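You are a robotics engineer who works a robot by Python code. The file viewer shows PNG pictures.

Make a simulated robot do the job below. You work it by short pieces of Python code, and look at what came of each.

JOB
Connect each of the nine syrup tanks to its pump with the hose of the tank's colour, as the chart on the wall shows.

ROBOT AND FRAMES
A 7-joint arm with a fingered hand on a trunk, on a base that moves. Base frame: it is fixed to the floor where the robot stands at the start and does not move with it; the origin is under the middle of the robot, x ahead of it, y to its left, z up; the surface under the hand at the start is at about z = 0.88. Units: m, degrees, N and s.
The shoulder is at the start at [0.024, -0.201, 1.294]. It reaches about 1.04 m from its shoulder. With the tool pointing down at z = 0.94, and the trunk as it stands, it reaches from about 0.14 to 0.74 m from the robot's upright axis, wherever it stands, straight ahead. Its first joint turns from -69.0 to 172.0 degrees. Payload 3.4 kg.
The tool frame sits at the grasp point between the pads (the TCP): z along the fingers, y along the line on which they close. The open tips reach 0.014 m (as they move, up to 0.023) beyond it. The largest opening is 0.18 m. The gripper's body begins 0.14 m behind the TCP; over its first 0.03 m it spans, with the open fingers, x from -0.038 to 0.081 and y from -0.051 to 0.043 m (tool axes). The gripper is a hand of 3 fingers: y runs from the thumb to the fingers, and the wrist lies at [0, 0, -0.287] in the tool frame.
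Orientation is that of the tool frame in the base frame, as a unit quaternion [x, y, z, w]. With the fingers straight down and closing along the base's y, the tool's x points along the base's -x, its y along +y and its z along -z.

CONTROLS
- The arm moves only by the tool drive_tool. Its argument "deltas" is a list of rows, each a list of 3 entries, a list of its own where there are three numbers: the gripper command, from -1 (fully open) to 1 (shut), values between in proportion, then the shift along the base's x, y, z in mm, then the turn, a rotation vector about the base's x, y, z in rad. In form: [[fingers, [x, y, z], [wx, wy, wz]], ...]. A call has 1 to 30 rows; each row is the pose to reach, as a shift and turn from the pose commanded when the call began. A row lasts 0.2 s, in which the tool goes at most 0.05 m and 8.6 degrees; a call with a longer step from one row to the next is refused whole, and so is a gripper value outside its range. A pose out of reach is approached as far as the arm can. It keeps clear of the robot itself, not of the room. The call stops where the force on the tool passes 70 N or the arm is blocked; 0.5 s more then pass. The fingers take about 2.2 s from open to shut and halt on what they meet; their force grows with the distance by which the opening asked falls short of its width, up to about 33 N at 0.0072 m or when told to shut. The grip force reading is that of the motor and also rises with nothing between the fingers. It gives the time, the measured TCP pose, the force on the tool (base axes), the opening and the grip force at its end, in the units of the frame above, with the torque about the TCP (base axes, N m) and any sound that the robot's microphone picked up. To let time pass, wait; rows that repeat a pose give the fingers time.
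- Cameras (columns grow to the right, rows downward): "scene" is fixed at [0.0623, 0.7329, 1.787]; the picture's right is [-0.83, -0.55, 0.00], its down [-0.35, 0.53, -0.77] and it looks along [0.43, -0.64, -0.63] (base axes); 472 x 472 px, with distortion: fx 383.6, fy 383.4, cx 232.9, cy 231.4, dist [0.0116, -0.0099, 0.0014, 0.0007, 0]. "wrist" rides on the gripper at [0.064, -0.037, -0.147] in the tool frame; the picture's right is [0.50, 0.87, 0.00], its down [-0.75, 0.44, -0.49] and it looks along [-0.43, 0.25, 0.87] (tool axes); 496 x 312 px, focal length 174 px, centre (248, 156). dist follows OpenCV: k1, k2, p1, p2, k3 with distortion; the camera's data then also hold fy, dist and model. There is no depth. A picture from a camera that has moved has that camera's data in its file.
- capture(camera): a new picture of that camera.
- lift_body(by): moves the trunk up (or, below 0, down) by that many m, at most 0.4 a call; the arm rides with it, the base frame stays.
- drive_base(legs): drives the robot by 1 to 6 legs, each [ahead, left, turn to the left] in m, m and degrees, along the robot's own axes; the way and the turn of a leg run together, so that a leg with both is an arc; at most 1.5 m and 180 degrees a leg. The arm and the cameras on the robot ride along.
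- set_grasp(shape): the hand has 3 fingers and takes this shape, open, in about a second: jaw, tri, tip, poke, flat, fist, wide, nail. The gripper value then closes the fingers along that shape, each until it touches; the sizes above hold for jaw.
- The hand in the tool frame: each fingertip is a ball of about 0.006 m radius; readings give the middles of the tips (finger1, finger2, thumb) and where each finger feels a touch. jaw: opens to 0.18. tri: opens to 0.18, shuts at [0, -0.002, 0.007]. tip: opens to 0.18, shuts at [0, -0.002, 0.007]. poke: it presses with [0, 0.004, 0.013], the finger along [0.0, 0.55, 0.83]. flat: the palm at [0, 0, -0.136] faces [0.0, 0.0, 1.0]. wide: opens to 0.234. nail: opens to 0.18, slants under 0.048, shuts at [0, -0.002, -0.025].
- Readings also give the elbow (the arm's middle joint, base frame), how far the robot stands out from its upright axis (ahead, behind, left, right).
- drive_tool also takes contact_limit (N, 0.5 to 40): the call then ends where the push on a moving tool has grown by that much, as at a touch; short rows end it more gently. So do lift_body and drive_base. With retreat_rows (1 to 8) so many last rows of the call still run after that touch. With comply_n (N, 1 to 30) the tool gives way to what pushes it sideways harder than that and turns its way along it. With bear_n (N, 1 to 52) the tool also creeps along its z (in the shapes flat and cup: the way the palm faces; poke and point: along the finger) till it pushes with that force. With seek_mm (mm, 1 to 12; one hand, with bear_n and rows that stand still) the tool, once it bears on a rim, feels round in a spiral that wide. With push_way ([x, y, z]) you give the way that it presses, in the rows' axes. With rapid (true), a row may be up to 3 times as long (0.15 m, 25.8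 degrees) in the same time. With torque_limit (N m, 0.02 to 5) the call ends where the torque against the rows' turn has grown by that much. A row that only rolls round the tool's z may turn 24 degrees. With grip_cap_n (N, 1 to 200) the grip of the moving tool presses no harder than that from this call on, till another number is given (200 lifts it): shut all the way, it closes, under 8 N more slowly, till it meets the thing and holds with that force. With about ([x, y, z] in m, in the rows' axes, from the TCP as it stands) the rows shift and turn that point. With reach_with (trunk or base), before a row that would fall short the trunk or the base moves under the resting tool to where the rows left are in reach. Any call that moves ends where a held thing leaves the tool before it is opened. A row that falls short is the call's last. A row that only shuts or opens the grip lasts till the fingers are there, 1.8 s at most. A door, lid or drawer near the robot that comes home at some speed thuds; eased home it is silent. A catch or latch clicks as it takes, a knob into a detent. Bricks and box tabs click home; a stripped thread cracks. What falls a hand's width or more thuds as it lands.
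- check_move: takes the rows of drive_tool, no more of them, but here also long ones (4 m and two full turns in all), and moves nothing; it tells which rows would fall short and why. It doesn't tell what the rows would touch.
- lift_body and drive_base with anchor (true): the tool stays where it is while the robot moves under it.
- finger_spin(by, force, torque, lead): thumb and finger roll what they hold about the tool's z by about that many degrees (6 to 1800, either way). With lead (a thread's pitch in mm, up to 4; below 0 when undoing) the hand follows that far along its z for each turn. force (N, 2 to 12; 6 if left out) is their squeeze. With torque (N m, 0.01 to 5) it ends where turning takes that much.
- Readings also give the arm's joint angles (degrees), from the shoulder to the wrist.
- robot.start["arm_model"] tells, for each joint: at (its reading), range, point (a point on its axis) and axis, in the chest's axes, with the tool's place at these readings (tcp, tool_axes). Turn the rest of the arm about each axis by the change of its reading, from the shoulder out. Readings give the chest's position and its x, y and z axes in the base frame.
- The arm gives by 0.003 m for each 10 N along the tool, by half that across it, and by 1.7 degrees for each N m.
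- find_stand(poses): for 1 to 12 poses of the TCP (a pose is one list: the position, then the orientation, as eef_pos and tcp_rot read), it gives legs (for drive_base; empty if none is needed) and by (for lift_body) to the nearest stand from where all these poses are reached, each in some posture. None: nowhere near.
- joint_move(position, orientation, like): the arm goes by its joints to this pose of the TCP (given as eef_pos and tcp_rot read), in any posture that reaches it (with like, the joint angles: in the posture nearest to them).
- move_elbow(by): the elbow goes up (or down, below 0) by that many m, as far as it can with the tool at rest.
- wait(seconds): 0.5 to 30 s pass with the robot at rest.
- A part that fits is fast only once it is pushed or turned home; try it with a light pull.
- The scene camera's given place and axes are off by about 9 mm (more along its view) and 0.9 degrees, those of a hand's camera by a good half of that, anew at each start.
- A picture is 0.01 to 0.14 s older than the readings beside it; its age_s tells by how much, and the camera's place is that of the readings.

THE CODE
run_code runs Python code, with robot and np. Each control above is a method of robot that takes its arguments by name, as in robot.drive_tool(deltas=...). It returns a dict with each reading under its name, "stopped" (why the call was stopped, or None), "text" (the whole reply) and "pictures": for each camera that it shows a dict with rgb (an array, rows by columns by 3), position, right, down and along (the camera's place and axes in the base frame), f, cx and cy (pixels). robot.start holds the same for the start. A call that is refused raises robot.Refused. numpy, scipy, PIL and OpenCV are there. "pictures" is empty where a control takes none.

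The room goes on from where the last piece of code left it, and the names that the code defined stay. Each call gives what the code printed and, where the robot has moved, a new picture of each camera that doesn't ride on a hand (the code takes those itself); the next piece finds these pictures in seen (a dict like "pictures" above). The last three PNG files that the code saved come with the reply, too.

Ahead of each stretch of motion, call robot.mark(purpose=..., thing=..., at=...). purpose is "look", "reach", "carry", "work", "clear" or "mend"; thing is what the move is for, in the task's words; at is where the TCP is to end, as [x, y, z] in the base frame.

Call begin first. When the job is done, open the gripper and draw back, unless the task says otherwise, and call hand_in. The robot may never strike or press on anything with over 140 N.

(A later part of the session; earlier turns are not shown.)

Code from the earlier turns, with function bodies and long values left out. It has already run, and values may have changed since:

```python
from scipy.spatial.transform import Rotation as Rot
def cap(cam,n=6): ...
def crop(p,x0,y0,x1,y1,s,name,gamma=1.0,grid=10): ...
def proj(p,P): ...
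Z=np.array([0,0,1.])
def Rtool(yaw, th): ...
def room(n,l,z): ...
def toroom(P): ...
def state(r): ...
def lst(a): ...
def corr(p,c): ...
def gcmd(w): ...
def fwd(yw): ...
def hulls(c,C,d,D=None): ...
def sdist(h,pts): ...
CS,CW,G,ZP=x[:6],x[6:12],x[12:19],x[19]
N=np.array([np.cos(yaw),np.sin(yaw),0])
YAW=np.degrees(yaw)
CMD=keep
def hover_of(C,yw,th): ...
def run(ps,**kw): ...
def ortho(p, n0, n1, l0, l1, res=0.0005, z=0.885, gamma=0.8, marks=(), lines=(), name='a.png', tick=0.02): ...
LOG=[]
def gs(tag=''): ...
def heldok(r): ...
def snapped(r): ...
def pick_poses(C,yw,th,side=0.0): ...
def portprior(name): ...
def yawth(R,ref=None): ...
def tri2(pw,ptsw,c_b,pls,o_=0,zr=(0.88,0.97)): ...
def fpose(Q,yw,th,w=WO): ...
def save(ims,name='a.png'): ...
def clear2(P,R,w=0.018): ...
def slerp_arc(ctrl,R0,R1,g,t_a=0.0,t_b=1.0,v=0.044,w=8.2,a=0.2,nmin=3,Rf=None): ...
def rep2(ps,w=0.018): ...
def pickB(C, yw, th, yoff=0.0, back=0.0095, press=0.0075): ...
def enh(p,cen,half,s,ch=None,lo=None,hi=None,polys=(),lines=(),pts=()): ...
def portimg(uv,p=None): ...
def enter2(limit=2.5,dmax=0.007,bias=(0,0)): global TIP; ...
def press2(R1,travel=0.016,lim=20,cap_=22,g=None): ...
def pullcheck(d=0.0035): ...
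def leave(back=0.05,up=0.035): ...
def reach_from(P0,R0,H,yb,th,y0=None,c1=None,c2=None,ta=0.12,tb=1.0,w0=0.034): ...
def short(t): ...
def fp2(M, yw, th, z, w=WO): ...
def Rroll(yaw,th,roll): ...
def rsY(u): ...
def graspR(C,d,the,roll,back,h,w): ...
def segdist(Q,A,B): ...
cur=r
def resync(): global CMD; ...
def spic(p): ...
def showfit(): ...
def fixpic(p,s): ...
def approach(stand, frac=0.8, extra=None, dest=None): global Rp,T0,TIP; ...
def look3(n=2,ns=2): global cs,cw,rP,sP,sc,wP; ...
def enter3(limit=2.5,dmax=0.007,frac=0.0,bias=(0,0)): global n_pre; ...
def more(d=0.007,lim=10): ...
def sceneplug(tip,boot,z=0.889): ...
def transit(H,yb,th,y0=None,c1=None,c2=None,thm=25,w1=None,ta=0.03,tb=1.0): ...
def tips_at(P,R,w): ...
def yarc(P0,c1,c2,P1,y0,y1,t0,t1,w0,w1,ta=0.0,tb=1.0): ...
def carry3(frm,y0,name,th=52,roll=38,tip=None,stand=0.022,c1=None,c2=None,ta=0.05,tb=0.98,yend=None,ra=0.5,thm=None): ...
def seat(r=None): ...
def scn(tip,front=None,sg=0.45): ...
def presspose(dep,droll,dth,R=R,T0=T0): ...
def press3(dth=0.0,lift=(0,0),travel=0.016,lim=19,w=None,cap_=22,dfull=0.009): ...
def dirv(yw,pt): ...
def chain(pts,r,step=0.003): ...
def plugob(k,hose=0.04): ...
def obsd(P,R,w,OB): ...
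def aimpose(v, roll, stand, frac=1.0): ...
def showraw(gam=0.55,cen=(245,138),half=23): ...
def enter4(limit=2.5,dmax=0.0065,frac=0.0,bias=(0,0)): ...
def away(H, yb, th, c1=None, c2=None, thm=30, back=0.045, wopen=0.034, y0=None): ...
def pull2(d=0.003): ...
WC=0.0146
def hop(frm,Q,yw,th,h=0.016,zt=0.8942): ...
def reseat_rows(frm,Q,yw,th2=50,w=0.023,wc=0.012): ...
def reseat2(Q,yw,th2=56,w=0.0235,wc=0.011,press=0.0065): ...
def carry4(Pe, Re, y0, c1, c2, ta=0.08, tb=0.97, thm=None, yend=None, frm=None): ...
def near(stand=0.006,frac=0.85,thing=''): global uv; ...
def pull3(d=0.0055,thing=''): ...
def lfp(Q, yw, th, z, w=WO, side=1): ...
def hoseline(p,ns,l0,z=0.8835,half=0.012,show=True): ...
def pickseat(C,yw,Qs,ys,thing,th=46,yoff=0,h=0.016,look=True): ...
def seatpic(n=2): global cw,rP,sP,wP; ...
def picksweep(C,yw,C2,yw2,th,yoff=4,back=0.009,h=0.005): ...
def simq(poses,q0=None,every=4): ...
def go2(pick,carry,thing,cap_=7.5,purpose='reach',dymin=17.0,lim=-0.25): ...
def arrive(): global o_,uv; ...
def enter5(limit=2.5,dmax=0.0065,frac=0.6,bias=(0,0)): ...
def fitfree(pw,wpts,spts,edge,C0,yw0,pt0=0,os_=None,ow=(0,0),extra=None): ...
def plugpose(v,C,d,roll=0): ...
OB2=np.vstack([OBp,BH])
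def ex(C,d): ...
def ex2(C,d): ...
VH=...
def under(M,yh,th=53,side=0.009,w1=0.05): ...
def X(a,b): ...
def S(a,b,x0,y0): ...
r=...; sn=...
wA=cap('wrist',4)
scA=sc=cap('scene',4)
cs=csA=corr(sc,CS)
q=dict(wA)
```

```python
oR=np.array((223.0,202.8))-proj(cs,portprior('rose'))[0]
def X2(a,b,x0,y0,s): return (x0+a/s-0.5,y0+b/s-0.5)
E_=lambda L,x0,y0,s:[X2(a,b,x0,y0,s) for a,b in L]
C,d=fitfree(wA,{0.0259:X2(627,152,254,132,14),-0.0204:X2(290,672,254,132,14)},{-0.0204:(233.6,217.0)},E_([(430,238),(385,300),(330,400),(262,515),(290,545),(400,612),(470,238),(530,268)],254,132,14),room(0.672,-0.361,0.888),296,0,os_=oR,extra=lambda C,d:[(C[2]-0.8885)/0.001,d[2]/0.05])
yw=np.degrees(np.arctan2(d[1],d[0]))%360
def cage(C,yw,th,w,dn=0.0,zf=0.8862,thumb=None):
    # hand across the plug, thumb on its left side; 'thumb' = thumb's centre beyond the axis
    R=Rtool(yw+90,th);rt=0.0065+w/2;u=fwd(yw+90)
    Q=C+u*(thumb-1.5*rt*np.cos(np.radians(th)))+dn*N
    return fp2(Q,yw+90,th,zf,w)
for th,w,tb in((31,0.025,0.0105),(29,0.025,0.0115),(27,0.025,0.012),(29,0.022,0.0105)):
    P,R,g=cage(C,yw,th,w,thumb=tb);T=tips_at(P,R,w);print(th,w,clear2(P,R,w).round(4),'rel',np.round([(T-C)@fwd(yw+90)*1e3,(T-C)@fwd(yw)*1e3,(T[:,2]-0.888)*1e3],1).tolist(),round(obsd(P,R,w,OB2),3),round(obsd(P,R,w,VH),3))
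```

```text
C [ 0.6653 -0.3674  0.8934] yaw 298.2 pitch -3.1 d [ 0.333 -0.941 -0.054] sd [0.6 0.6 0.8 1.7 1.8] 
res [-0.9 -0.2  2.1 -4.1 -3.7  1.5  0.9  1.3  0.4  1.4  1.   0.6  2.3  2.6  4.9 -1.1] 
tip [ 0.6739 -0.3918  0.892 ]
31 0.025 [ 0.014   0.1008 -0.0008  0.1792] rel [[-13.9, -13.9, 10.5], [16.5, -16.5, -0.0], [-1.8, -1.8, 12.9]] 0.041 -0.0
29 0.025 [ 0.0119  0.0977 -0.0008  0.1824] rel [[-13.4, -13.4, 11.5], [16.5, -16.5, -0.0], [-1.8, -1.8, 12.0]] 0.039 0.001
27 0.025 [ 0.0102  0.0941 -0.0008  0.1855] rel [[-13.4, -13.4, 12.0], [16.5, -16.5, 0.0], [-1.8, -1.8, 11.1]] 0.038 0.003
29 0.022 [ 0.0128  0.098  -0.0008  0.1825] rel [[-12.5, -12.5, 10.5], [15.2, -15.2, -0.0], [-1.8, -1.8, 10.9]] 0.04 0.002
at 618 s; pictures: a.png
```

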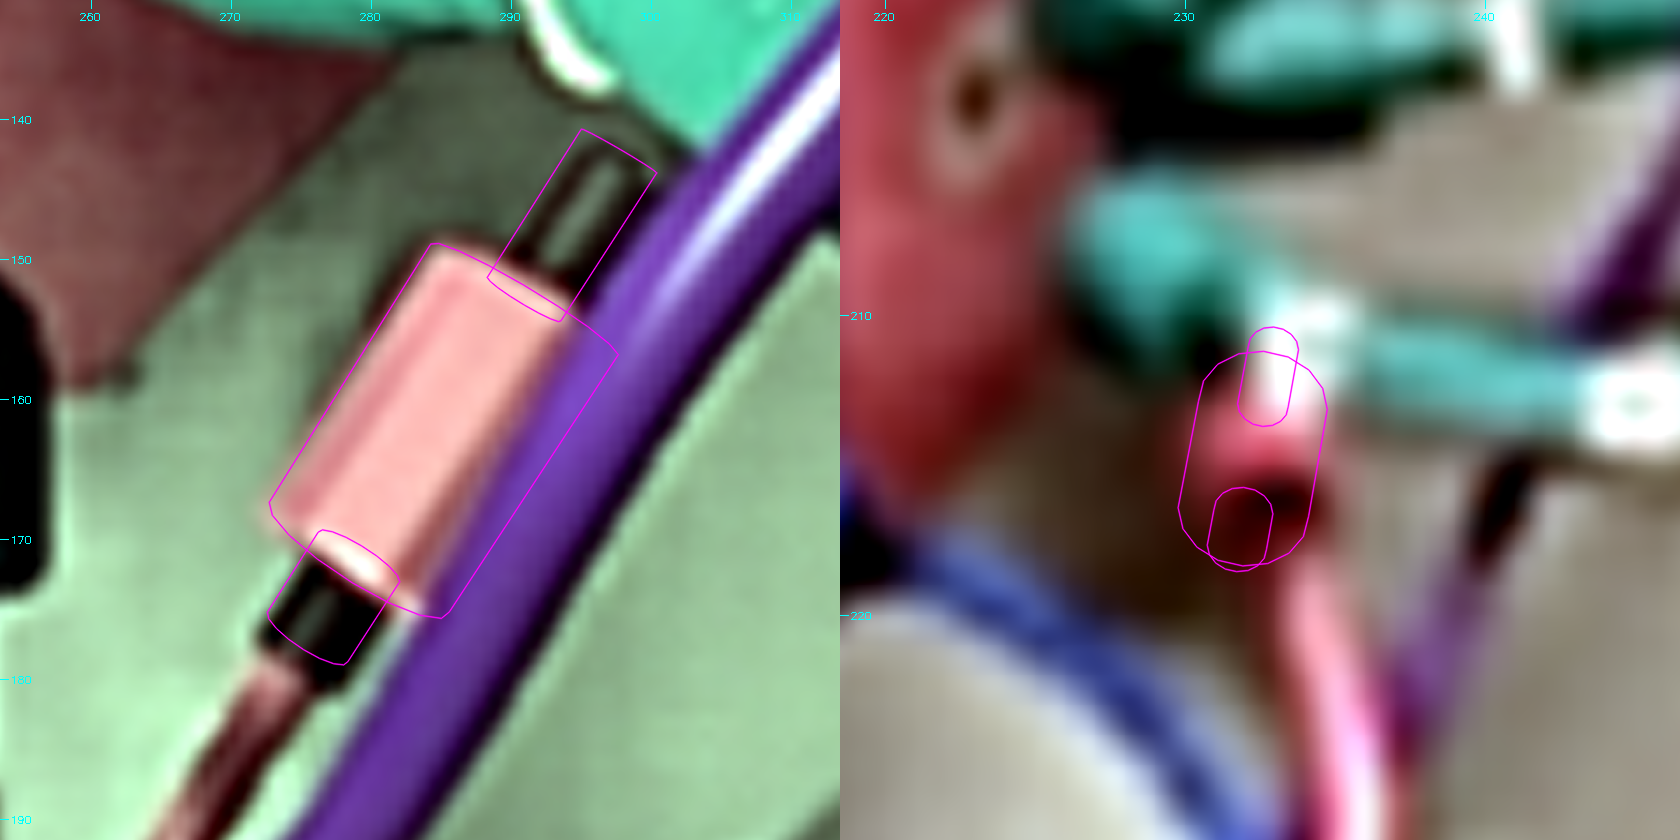

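```python
C,d=fitfree(wA,{0.0259:X2(622,158,254,132,14),-0.0204:X2(292,670,254,132,14)},{-0.0204:(233.6,217.0)},E_([(430,238),(385,300),(330,400),(262,515),(290,545),(400,612),(470,238),(530,268)],254,132,14),room(0.665,-0.367,0.895),296,0,os_=oR)
print(toroom(C-0.0204*d))
```

```text
C [ 0.6606 -0.3709  0.8998] yaw 297.3 pitch -1.9 d [ 0.318 -0.947 -0.033] sd [0.8 0.8 1.2 2.  2.3] 
res [ 0.6 -2.1  1.3 -2.7 -0.9 -1.4  0.1  0.8 -0.1  0.2 -0.6 -1.1  1.4  1.5] 
tip [ 0.6688 -0.3954  0.899 ]
[ 0.6541 -0.3516  0.9005]
at 618 s; pictures: a.png
```

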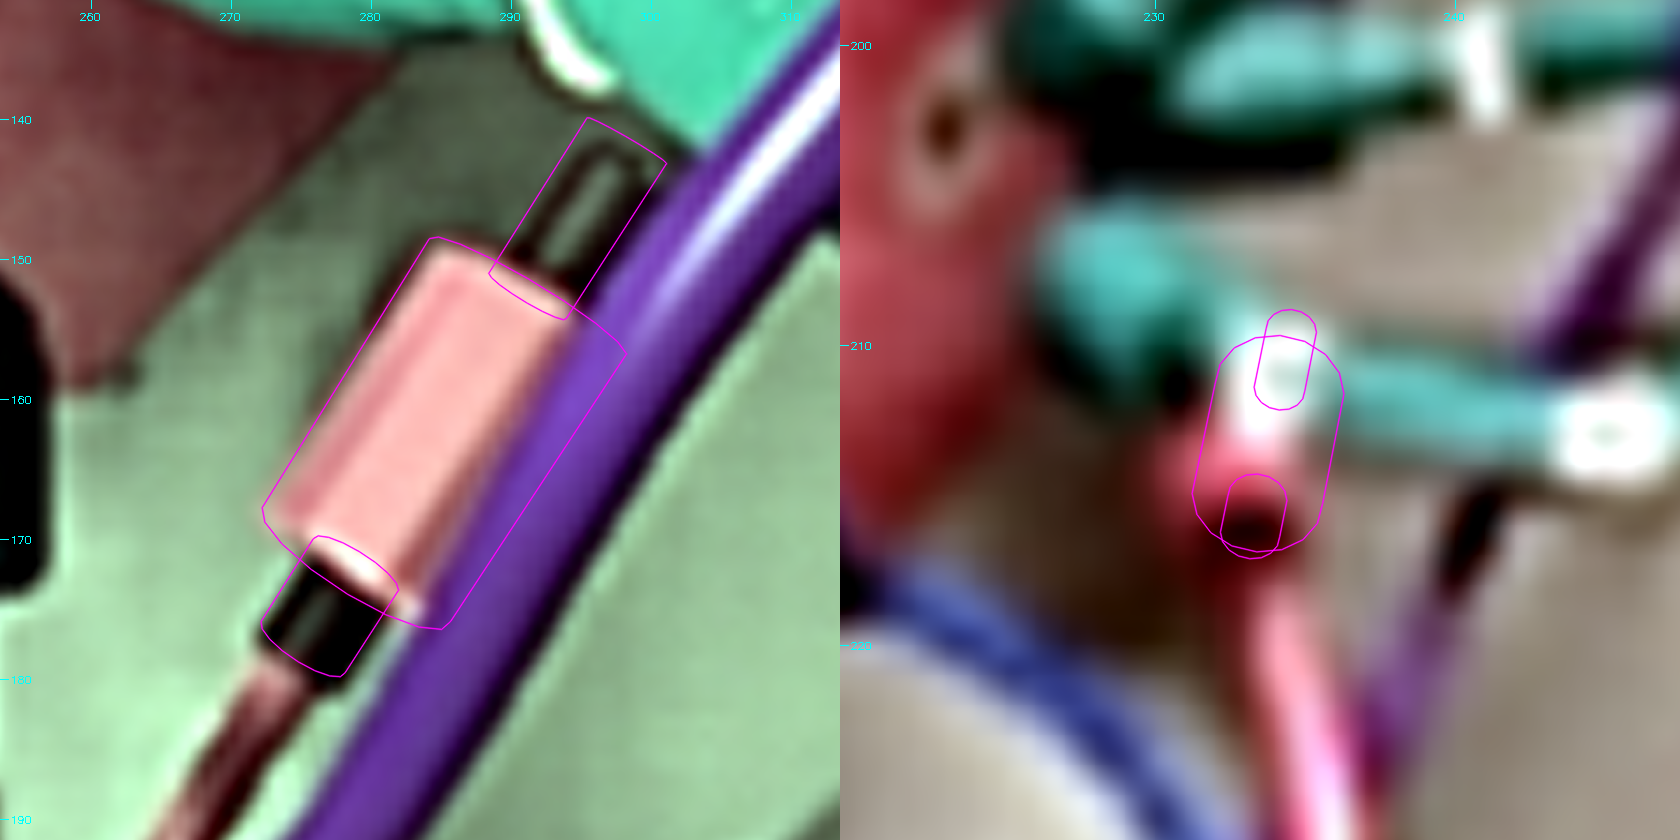

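```python
C,d=fitfree(wA,{0.0259:X2(622,158,254,132,14),-0.0204:X2(292,670,254,132,14)},{-0.0204:(233.4,216.9),0.022:(231.0,211.6)},E_([(430,238),(385,300),(330,400),(262,515),(290,545),(400,612),(470,238),(530,268)],254,132,14),room(0.665,-0.367,0.895),296,-18,os_=oR)
print(toroom(C-0.0204*d))
pl=tri2(wA,[(271,184),(266,192),(261,201),(257,211),(253,221)],cs,[(233.4,217),(234.3,220),(235.2,223.5),(235.7,227),(235.3,231),(234,236),(232,241)],oR,zr=(0.875,0.95))
save([crop(wA,200,120,340,312,5,None,0.7),crop(sc,205,195,275,275,12,None,0.8)],'b.png')
```

```text
C [ 0.6632 -0.3687  0.8965] yaw 312.5 pitch -18.0 d [ 0.529 -0.79  -0.309] sd [0.7 0.7 0.9 1.8 1.8] 
res [-1.8  0.   0.7 -2.   0.5 -2.2  2.2  1.4  0.7  0.7 -0.3  0.3  0.9  0.8  1.4  1.1] 
tip [ 0.6769 -0.3892  0.8885]
[ 0.6524 -0.3526  0.9028]
(271, 184) [ 0.65   -0.3449  0.903 ] 0.04 width 0.003
(266, 192) [ 0.6447 -0.3366  0.906 ] 0.06 width 0.0035
(261, 201) [ 0.639  -0.3271  0.908 ] 0.1 width 0.0035
(257, 211) [ 0.6322 -0.3174  0.909 ] 0.02 width 0.003
(253, 221) [ 0.6257 -0.3072  0.9095] 0.08 width 0.003
at 618 s; pictures: a.png, b.png
```

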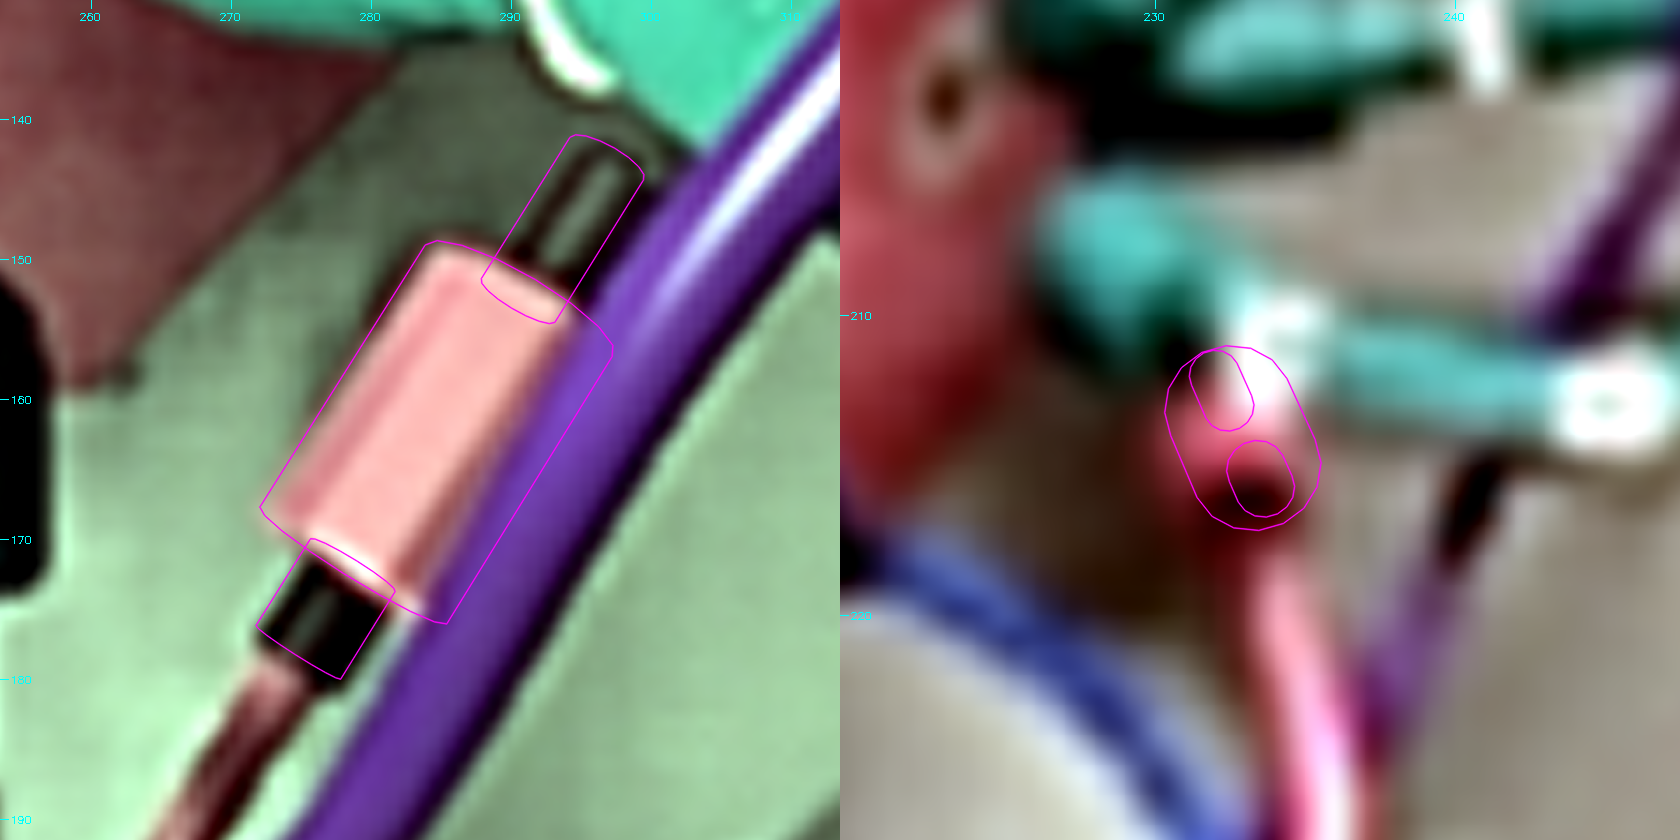

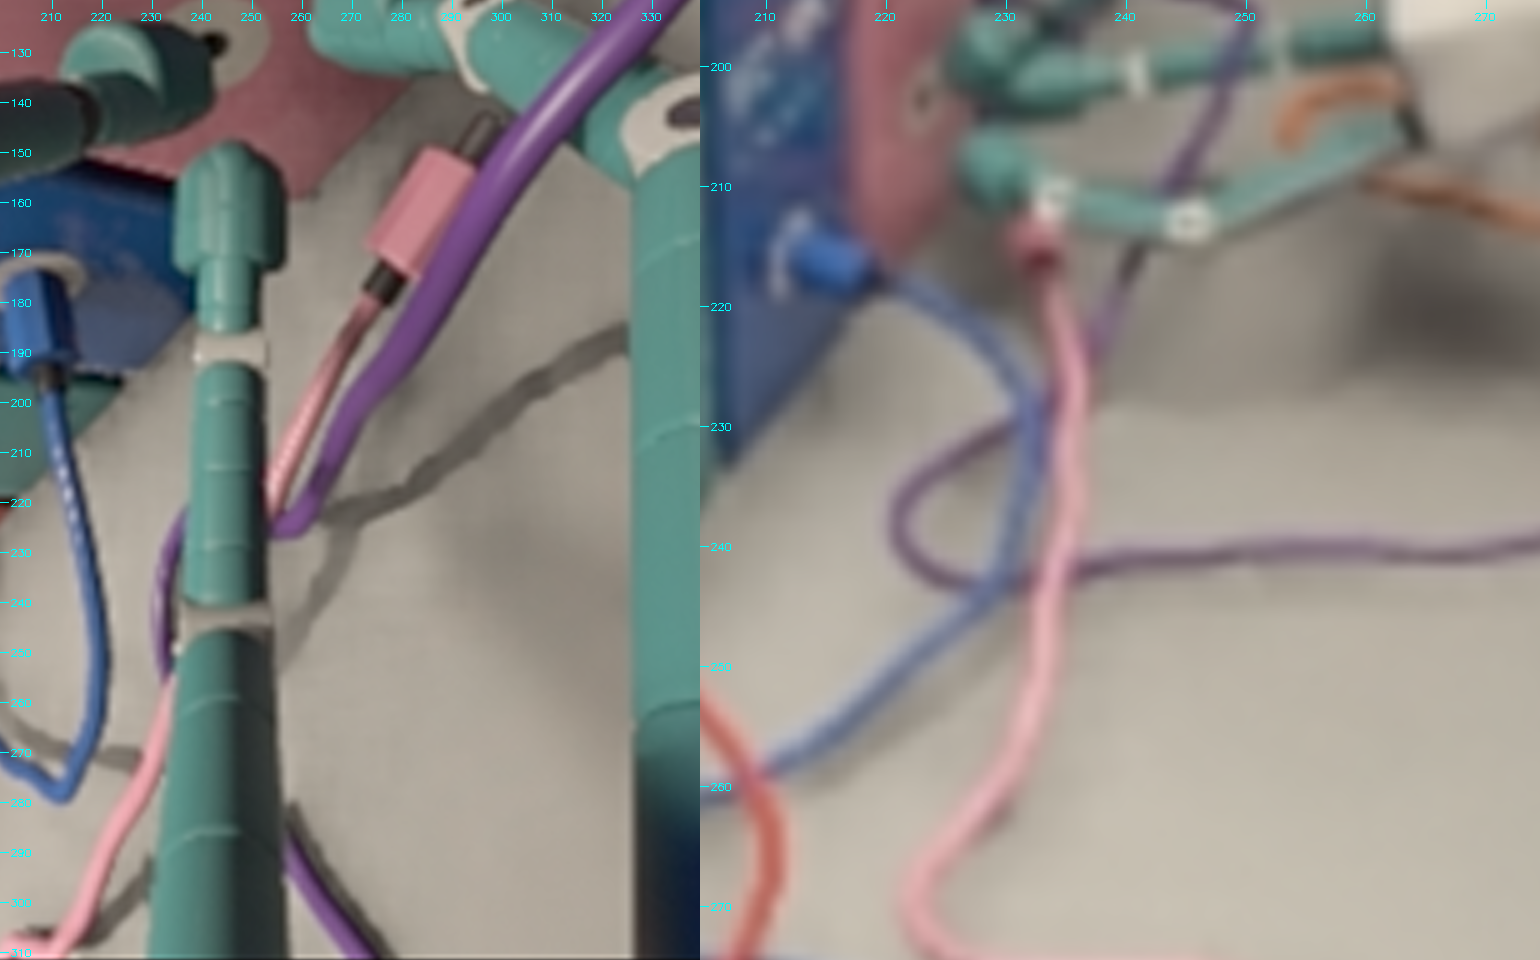

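```python
vl=tri2(wA,[(315,135),(300,152),(290,170),(280,189),(270,202),(265,213),(261,223),(256,226.5),(236,224),(233,234),(232.5,246)],cs,[(250,196),(249,200),(247,205),(244.5,210),(241,216),(238.5,221),(237,225),(234.5,228),(231,230),(226,233),(221.5,237),(222,241),(226,243)],oR,zr=(0.875,0.96))
pl2=tri2(wA,[(234,257),(229,272),(222,288),(216,302)],cs,[(235.7,227),(235.3,231),(234.8,238),(234,246),(232.5,255),(229.5,261),(225,266),(222.5,269)],oR,zr=(0.875,0.96))
```

```text
(315, 135) [ 0.6192 -0.428   0.957 ] 0.07 width 0.0055
(300, 152) [ 0.6159 -0.4164  0.9595] 0.14 width 0.003
(290, 170) [ 0.6126 -0.4041  0.9575] 0.04 width 0.0065
(280, 189) [ 0.6112 -0.3868  0.9505] 0.02 width 0.0115
(270, 202) [ 0.6095 -0.3728  0.9485] 0.02 width 0.0145
(265, 213) [ 0.6128 -0.3502  0.933 ] 0.03 width 0.07
(261, 223) [ 0.6177 -0.3197  0.911 ] 0.0 width 0.035
(256, 226.5) [ 0.626  -0.2915  0.893 ] 0.06 width 0.0365
(236, 224) [ 0.651  -0.2426  0.8845] 0.68 width None
(233, 234) [ 0.6327 -0.2542  0.9015] 0.03 width 0.077
(232.5, 246) [ 0.6062 -0.2945  0.9335] 0.07 width 0.0595
(234, 257) [ 0.6037 -0.2632  0.913 ] 0.06 width 0.005
(229, 272) [ 0.5943 -0.2388  0.9075] 0.12 width 0.0045
(222, 288) [ 0.5834 -0.2111  0.904 ] 0.1 width 0.005
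(216, 302) [ 0.5732 -0.1818  0.899 ] 0.03 width 0.0275
at 618 s; pictures: none, as the robot has not moved
```

```python
P0=CMD['P'].copy();y0,t0=yawth(CMD['R'],370);print(toroom(P0),y0,t0)
H=room(0.555,-0.368,0.932);dR=Rot.from_matrix(CMD['R']@Rtool(y0,t0).T).as_rotvec()
Rf=lambda u:Rot.from_rotvec(dR*max(0,1-2*u)).as_matrix()@Rtool(y0+(365-y0)*u,t0+(38-t0)*u)
ps=slerp_arc([P0,P0+room(-0.04,0,0.002),H+room(0.04,0,-0.002),H],CMD['R'],Rf(1),lambda t:gcmd(0.02+0.018*np.clip((t-0.05)/0.4,0,1)),0.08,0.85,v=0.018,w=6,a=0.2,Rf=Rf)
rep2(ps,0.038)
robot.mark(purpose='mend',thing='slip the finger out from under the violet hose',at=lst(H))
r=run(ps)
wH=cap('wrist',4);sc=cap('scene',4);cs=corr(sc,CS);cw=corr(wH,CW)
save([crop(wH,130,0,420,312,3,None,0.7),crop(sc,205,185,285,275,10,None,0.8)],'a.png')
```

```text
[ 0.6726 -0.3698  0.9454] 377.06638435635386 66.24075865795332
rows 9 clear face/head/table/wall [0.012 0.129 0.031 0.179] | every row is in reach
t=620.1 room [ 0.5561 -0.3662  0.9303] err [ 1.1  1.8 -1.7] F [-0.1  0.2  0.4] w 0.0378 gf 0.0 q [ 26 108 -89 101 -47 -11 -21] elb [ 0.18 -0.39  1.46]
at 620 s; pictures: scene, a.png
```

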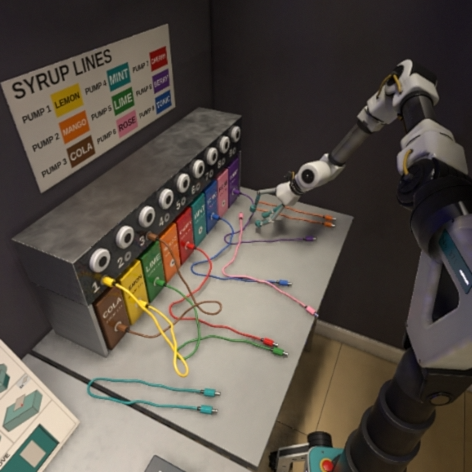

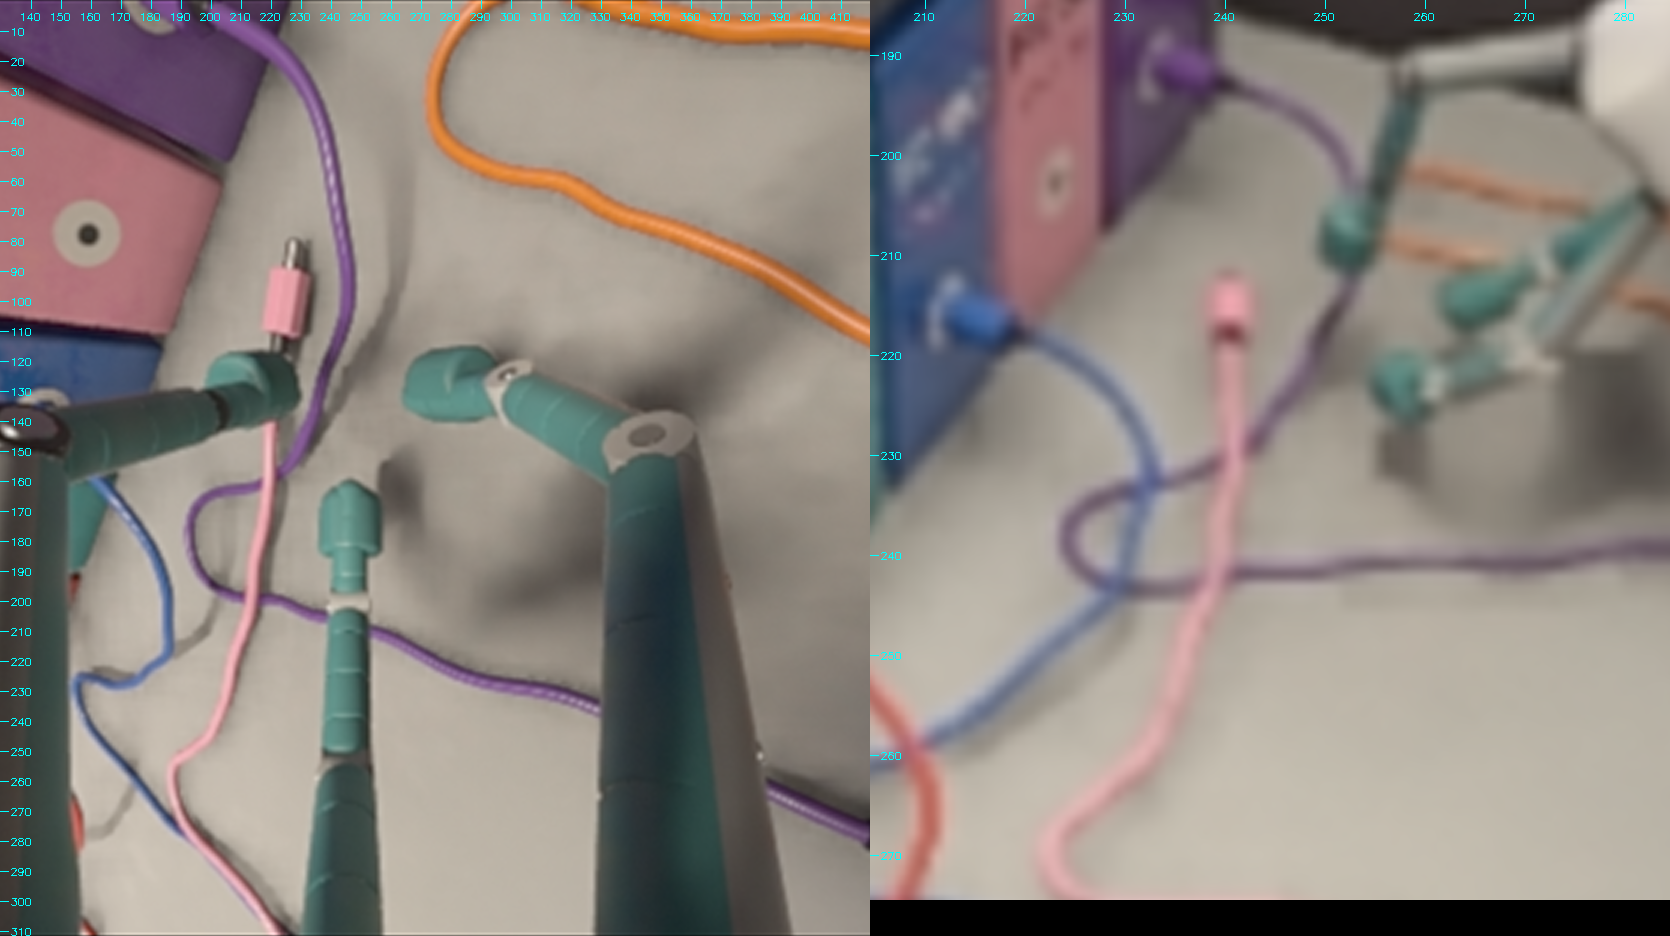

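```python
wA=wH;scA=sc;cA=cw;csA=cs
q=dict(wH);q['rgb']=255*(wH['rgb']/255)**0.7
save([enh(q,(226,100),26,16),enh(sc,(240,216),12,34)],'a.png')
o=ortho(wH,0.36,0.70,-0.52,-0.14,res=0.0004,z=0.8835,name='o.png')
```

```text
at 620 s; pictures: a.png, o.png
```

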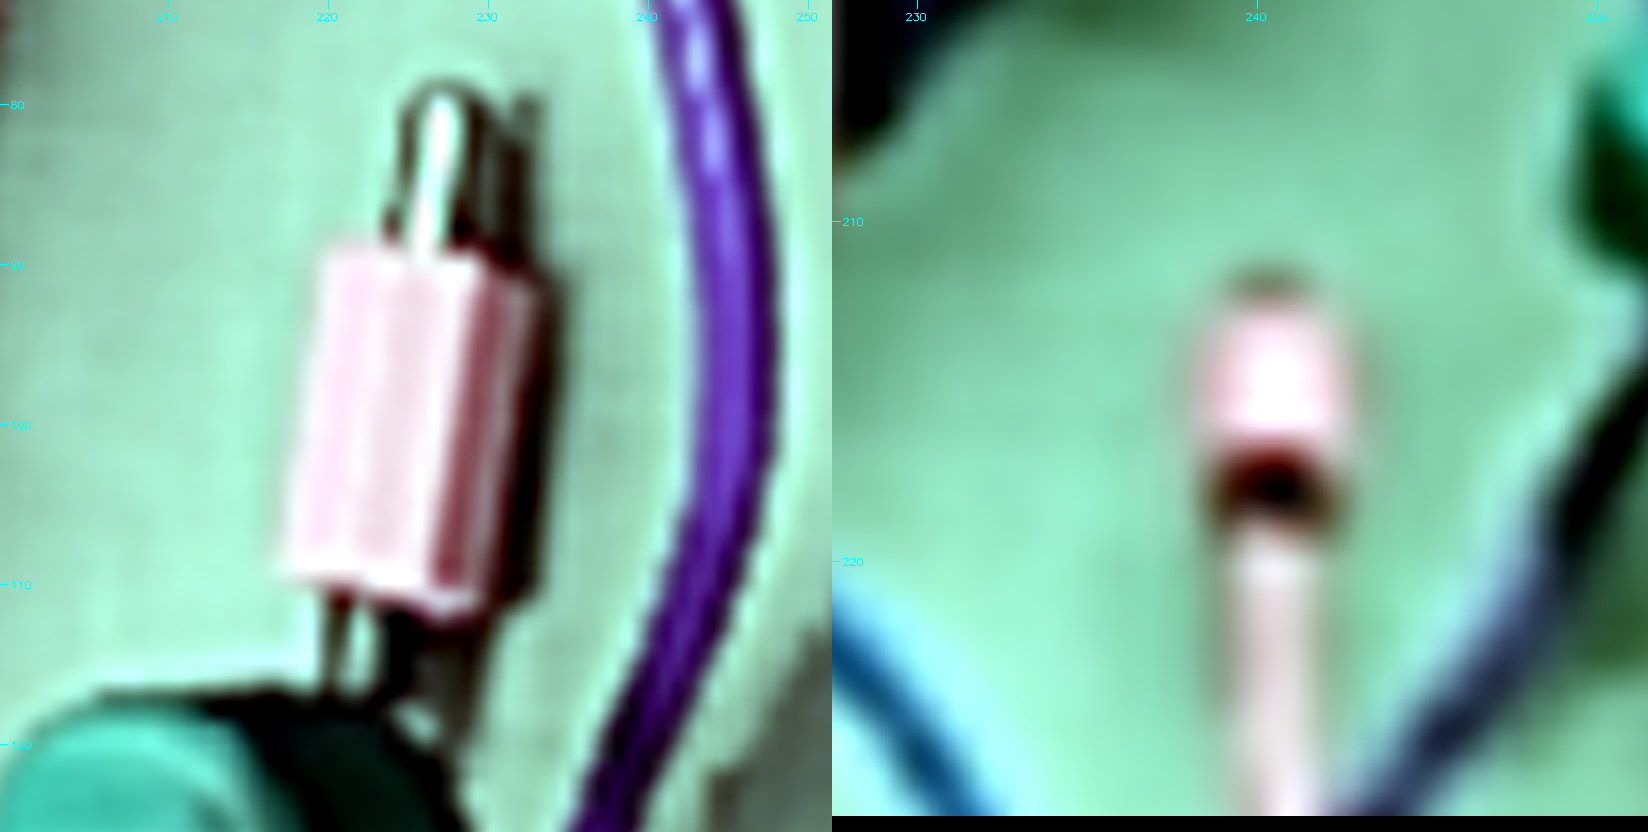

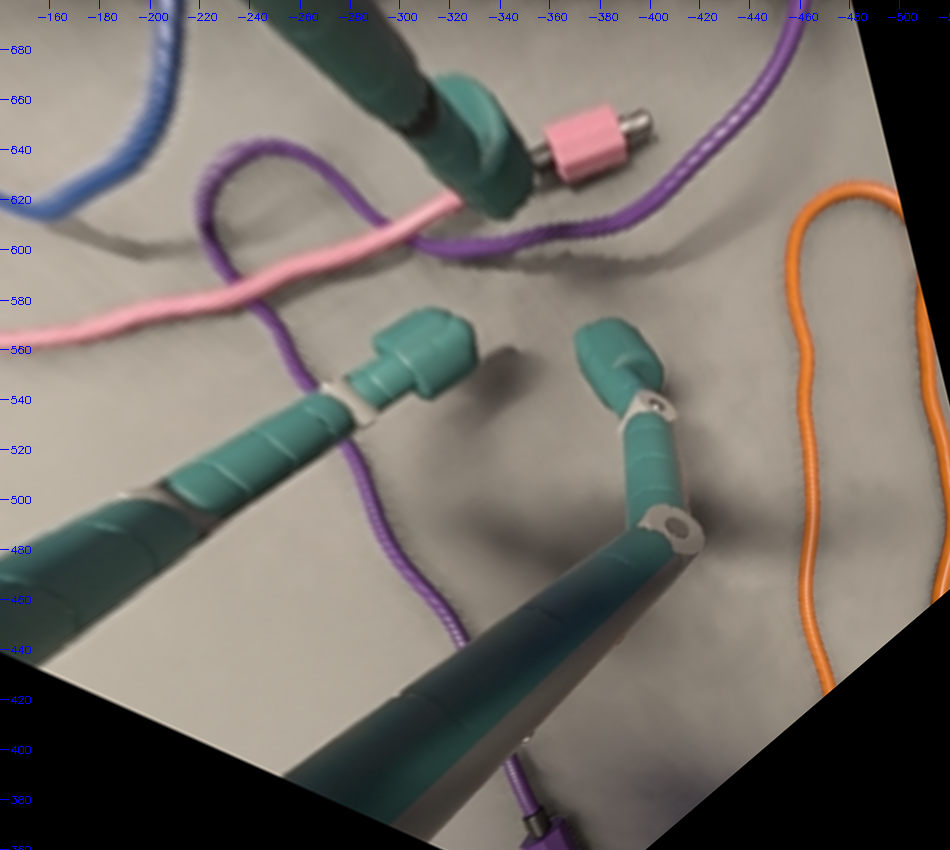

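```python
C,d=fitfree(wH,{0.0259:X2(450,105,200,74,16)},{-0.0204:(240.5,218.6),0.0259:(240.4,212.4)},E_([(320,248),(303,400),(282,575),(330,590),(440,620),(488,608),(510,450),(535,290),(400,248),(480,257)],200,74,16),room(0.638,-0.376,0.888),298,0,os_=oR)
yw=np.degrees(np.arctan2(d[1],d[0]))%360
hl=hoseline(wH,np.arange(0.445,0.50,0.005),np.interp(np.arange(0.445,0.50,0.005),[0.44,0.46,0.48,0.50],[-0.326,-0.313,-0.297,-0.289]))
hs=hoseline(sc,np.arange(0.41,0.50,0.01),np.interp(np.arange(0.41,0.50,0.01),[0.40,0.44,0.46,0.48,0.50],[-0.343,-0.326,-0.313,-0.297,-0.289]),half=0.02)
for Q,ys in((room(0.465,-0.309,0.888),228),(room(0.455,-0.317,0.888),228),(room(0.455,-0.317,0.888),236)):
    rs_=reseat2(Q,ys+YAW);print(ys,clear2(*rs_[0][:2],0.0235).round(3),round(obsd(*rs_[0][:2],0.0235,OB2),3))
for th in(42,44,46):
    P,R=pick_poses(C,yw+4,th);print(th,obsd(P-0.007*Z,R,0.029,OB2).round(4),clear2(P,R,0.029).round(3))
```

```text
C [ 0.6346 -0.377   0.893 ] yaw 306.0 pitch -7.1 d [ 0.454 -0.882 -0.124] sd [0.9 0.5 1.1 1.9 2. ] 
res [ 0.3  0.3  0.6 -0.7 -0.4 -0.3  1.1  0.1  0.5  0.1  1.4  0.4  0.2  0.9 -0.1  1. ] 
tip [ 0.6464 -0.3998  0.8898]
[[ 0.445  -0.3241  0.0063  0.1284]
 [ 0.45   -0.3214  0.0063  0.1502]
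 [ 0.455  -0.3182  0.0069  0.1618]
 [ 0.46   -0.3141  0.0075  0.1621]
 [ 0.465  -0.3093  0.0078  0.1553]
 [ 0.47   -0.3047  0.0072  0.1574]
 [ 0.475  -0.3005  0.0069  0.1639]
 [ 0.48   -0.2972  0.0069  0.156 ]
 [ 0.485  -0.2942  0.0063  0.168 ]
 [ 0.49   -0.292   0.0063  0.1567]
 [ 0.495  -0.2901  0.006   0.1515]]
[[ 0.41   -0.3445  0.0177  0.0405]
 [ 0.42   -0.3381  0.0153  0.0457]
 [ 0.43   -0.3327  0.0165  0.0442]
 [ 0.44   -0.3277  0.0156  0.0456]
 [ 0.45   -0.3228  0.0153  0.0494]
 [ 0.46   -0.3172  0.0171  0.0385]
 [ 0.47   -0.3094  0.0168  0.0402]
 [ 0.48   -0.3009  0.0153  0.0406]
 [ 0.49   -0.2953  0.015   0.0479]
 [ 0.5    -0.2914  0.0147  0.0408]]
228 [ 0.025  0.066 -0.001  0.328] 0.041
228 [ 0.034  0.073 -0.001  0.32 ] 0.046
236 [ 0.061  0.085 -0.001  0.318] 0.057
42 -0.0019 [0.048 0.105 0.    0.26 ]
44 -0.0007 [0.048 0.111 0.    0.261]
46 -0.0028 [0.048 0.117 0.    0.262]
at 620 s; pictures: a.png
```

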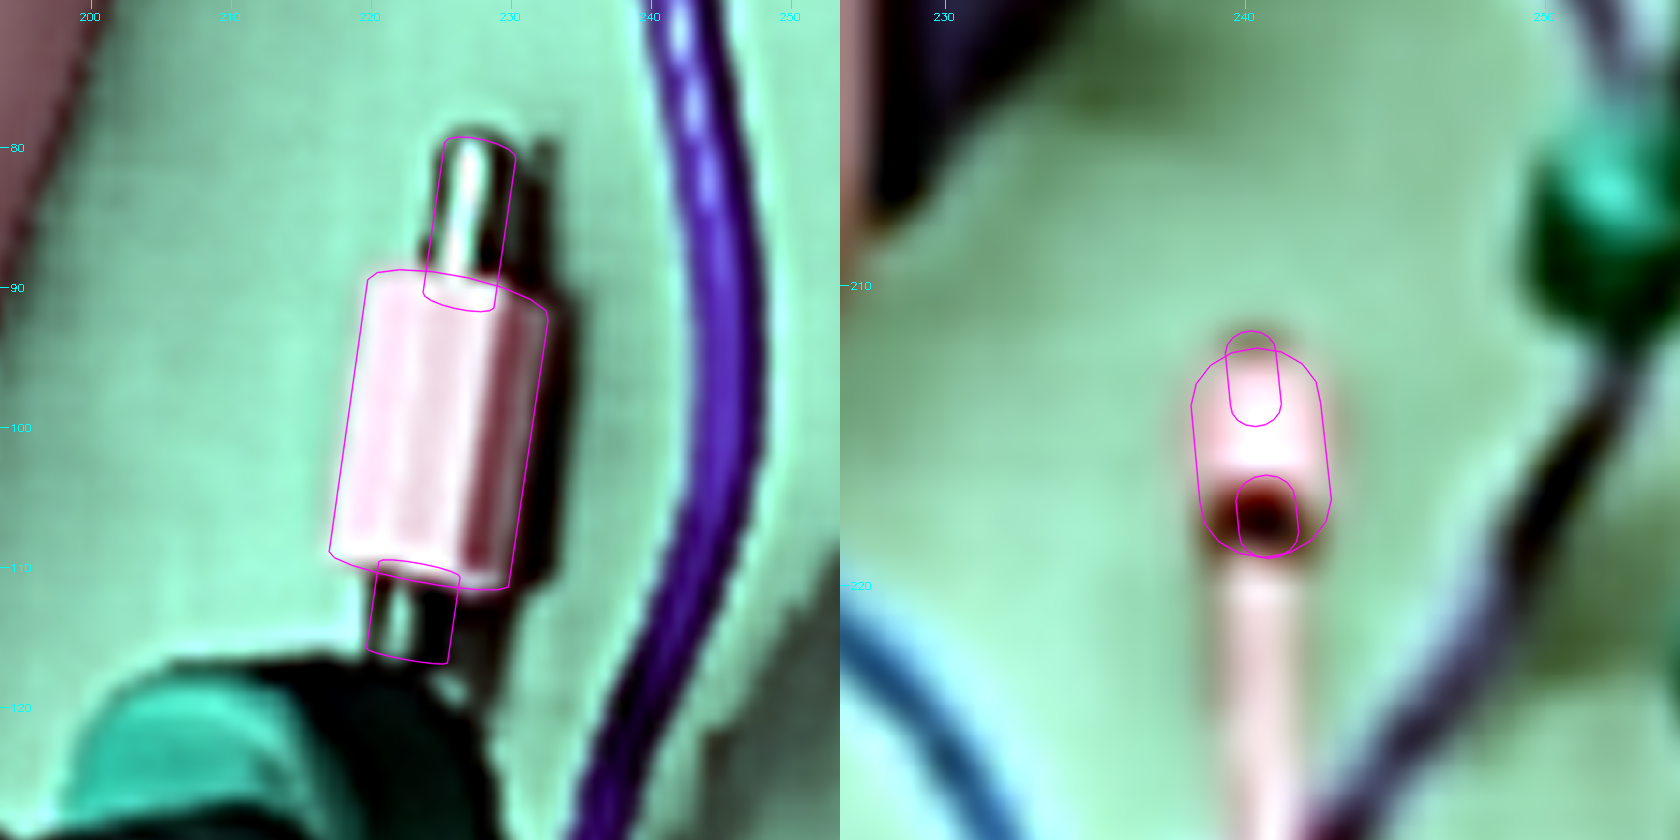

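```python
C0=room(0.638,-0.376,0.888);yw=301
H,RH=hover_of(C0,yw+3,44);H=H+0.003*Z+0.004*fwd(yw+90)
ps=transit(H,yw+3,44,c1=room(0.01,0,0.02),c2=room(-0.015,0,0.015),thm=41,w1=0.045)
rep2(ps,0.045);print([round(float(obsd(P,R,(1-g)*0.09,OB2)),3) for P,R,g in ps],[round(float(obsd(P,R,(1-g)*0.09,VH)),3) for P,R,g in ps])
robot.mark(purpose='reach',thing='pink hose plug',at=lst(pick_poses(C0,yw,44)[0]))
r=run(ps)
wH=cap('wrist',4);cw=corr(wH,CW)
q=dict(wH);q['rgb']=255*(wH['rgb']/255)**0.7;cc=proj(cw,C0)[0];print(int(cc[0]-26),int(cc[1]-26))
save([enh(q,cc,26,16,polys=hulls(cw,C0,fwd(yw))),crop(wH,160,40,496,312,2.8,None,0.7)],'a.png')
```

```text
rows 9 clear face/head/table/wall [0.036 0.081 0.033 0.203] | every row is in reach
[0.1, 0.089, 0.074, 0.057, 0.04, 0.025, 0.014, 0.01, 0.009] [0.035, 0.034, 0.03, 0.029, 0.026, 0.024, 0.024, 0.023, 0.023]
t=623.2 room [ 0.6318 -0.354   0.9425] err [-1.2  1.9 -0.1] F [ 0.   0.1 -0.4] w 0.044 gf 0.1 q [  9  76 -39 104  27 -86 -59] elb [ 0.25 -0.36  1.27]  
237 105
at 623 s; pictures: scene, a.png
```

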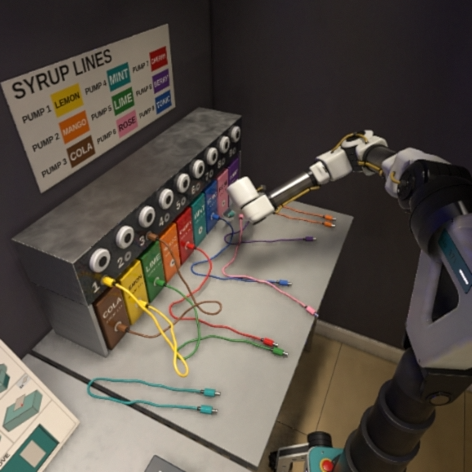

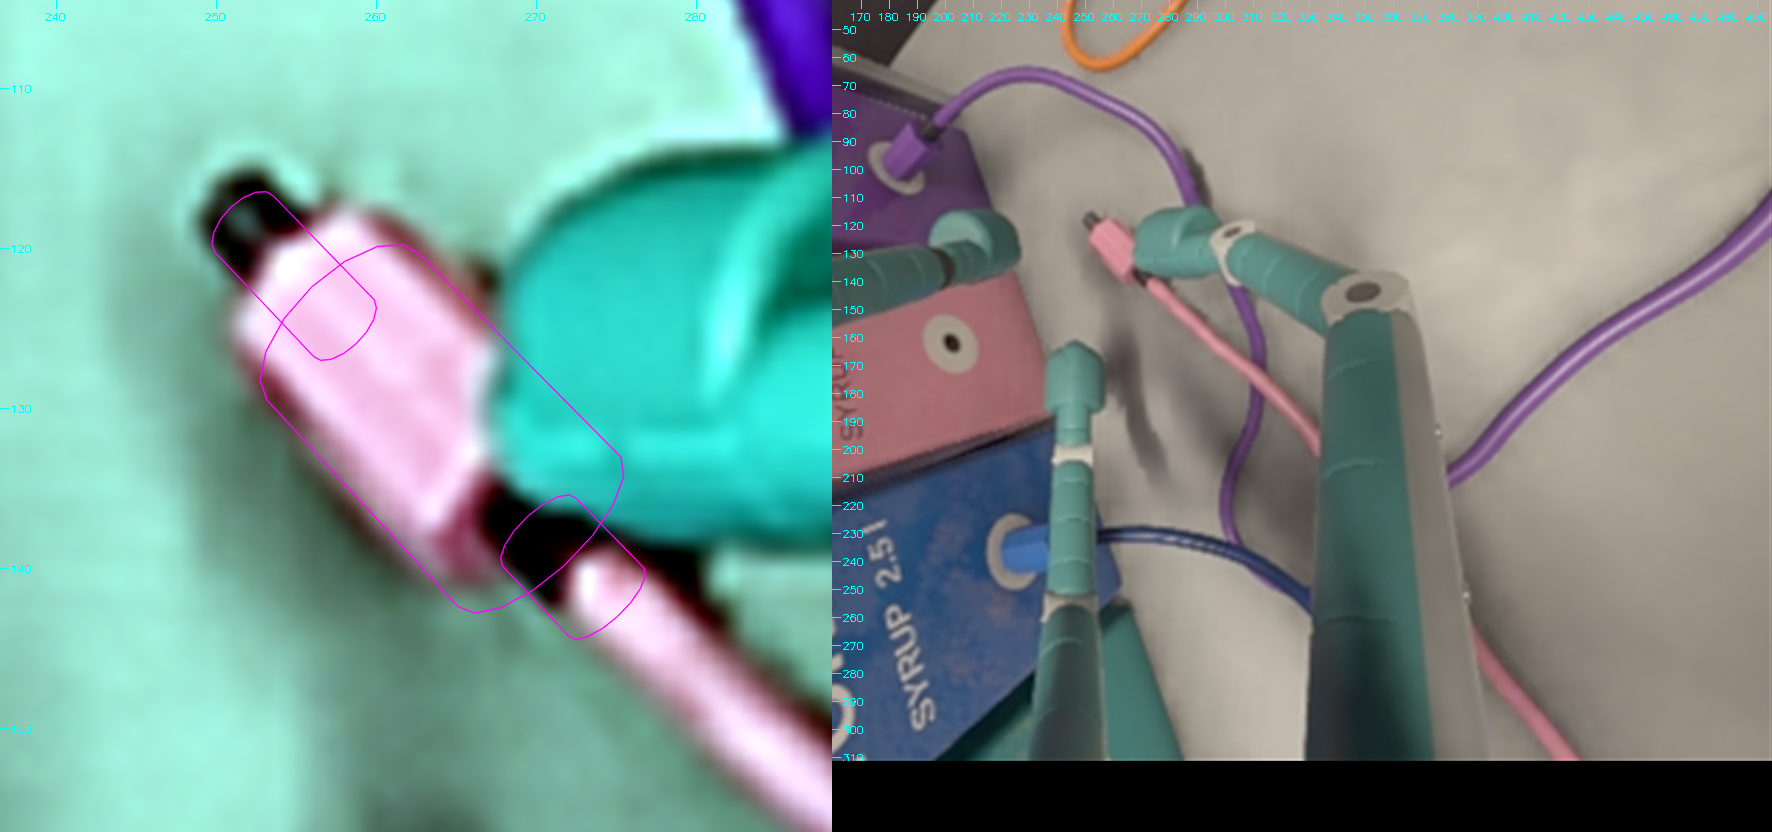

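```python
eA=E_([(320,248),(303,400),(282,575),(330,590),(440,620),(488,608),(510,450),(535,290),(400,248),(480,257)],200,74,16)
def ex(C,d): return list((proj(cA,C+0.0259*d)[0]-X2(450,105,200,74,16))/0.6)+list(sdist(hulls(cA,C,d)[0],np.array(eA))/0.5)
C,d=fitfree(wH,{0.0259:X2(243,213,237,105,16),-0.0204:X2(592,577,237,105,16)},{},E_([(232,325),(250,375),(330,470),(420,560),(465,585),(345,205),(400,225),(470,285),(280,232)],237,105,16),C0,301,0,os_=oR,extra=ex)
yw=np.degrees(np.arctan2(d[1],d[0]))%360
hl2=hoseline(wH,np.arange(0.475,0.545,0.01),np.interp(np.arange(0.475,0.545,0.01),[0.44,0.46,0.48,0.50,0.55],[-0.326,-0.313,-0.297,-0.289,-0.26]))
Qs=room(0.4585,-0.3155,0.888);ys=229+YAW
Cf=np.r_[C[:2],0.888]
app,clo=pickB(Cf,yw,45,yoff=3,back=0.009);frm=dict(P=clo[-1][0],R=clo[-1][1],g=clo[-1][2])
P1,R1=fpose(np.r_[Qs[:2],0.8925],ys,51,WC);P0=frm['P'];dd=P1-P0;dd[2]=0
hp=slerp_arc([P0,P0+0.05*Z+room(-0.025,-0.005,0),P1+0.028*Z-0.15*dd,P1],frm['R'],R1,frm['g'],0.12,0.9,v=0.04,w=8.3,a=0.2,nmin=5)
rs_=reseat2(Qs,ys)
print(len(app),len(clo),len(hp),len(rs_));rep2(app+clo+hp+rs_)
print([round(float(obsd(P,R,0.018,OB2)),3) for P,R,g in hp],[round(float(obsd(P,R,0.018,VH)),3) for P,R,g in hp],[round(float(tips_at(P,R,0.016)[0,2]),3) for P,R,g in hp])
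```

```text
C [ 0.6352 -0.377   0.8936] yaw 304.2 pitch -6.4 d [ 0.427 -0.898 -0.112] sd [0.4 0.2 0.6 1.1 1.6] 
res [-0.5 -0.7 -0.3 -1.9  1.9  0.6  1.3  0.9  0.6  1.4 -0.6 -0.2  2.7  0.  -0.4 -0.1 -1.   0.7  0.7  1.9  1.8  1.3  1.5 -0.4  1. ] 
tip [ 0.6462 -0.4003  0.8907]
[[ 0.475  -0.3018  0.0111  0.1843]
 [ 0.485  -0.2972  0.0057  0.1792]
 [ 0.495  -0.2928  0.0054  0.174 ]
 [ 0.505  -0.2894  0.0054  0.1699]
 [ 0.515  -0.2855  0.0057  0.1684]
 [ 0.525  -0.2802  0.006   0.169 ]
 [ 0.535  -0.2741  0.006   0.1776]
 [ 0.545  -0.2671  0.006   0.1755]]
5 6 14 6
rows 31 clear face/head/table/wall [ 0.034  0.048 -0.005  0.264] | every row is in reach
[-0.003, -0.002, 0.0, 0.003, 0.009, 0.016, 0.022, 0.03, 0.038, 0.046, 0.051, 0.055, 0.057, 0.057] [-0.004, -0.008, -0.007, -0.002, 0.005, 0.013, 0.025, 0.035, 0.046, 0.053, 0.053, 0.054, 0.056, 0.057] [0.884, 0.891, 0.9, 0.908, 0.913, 0.916, 0.917, 0.916, 0.913, 0.909, 0.903, 0.897, 0.894, 0.892]
at 623 s; pictures: scene, a.png
```

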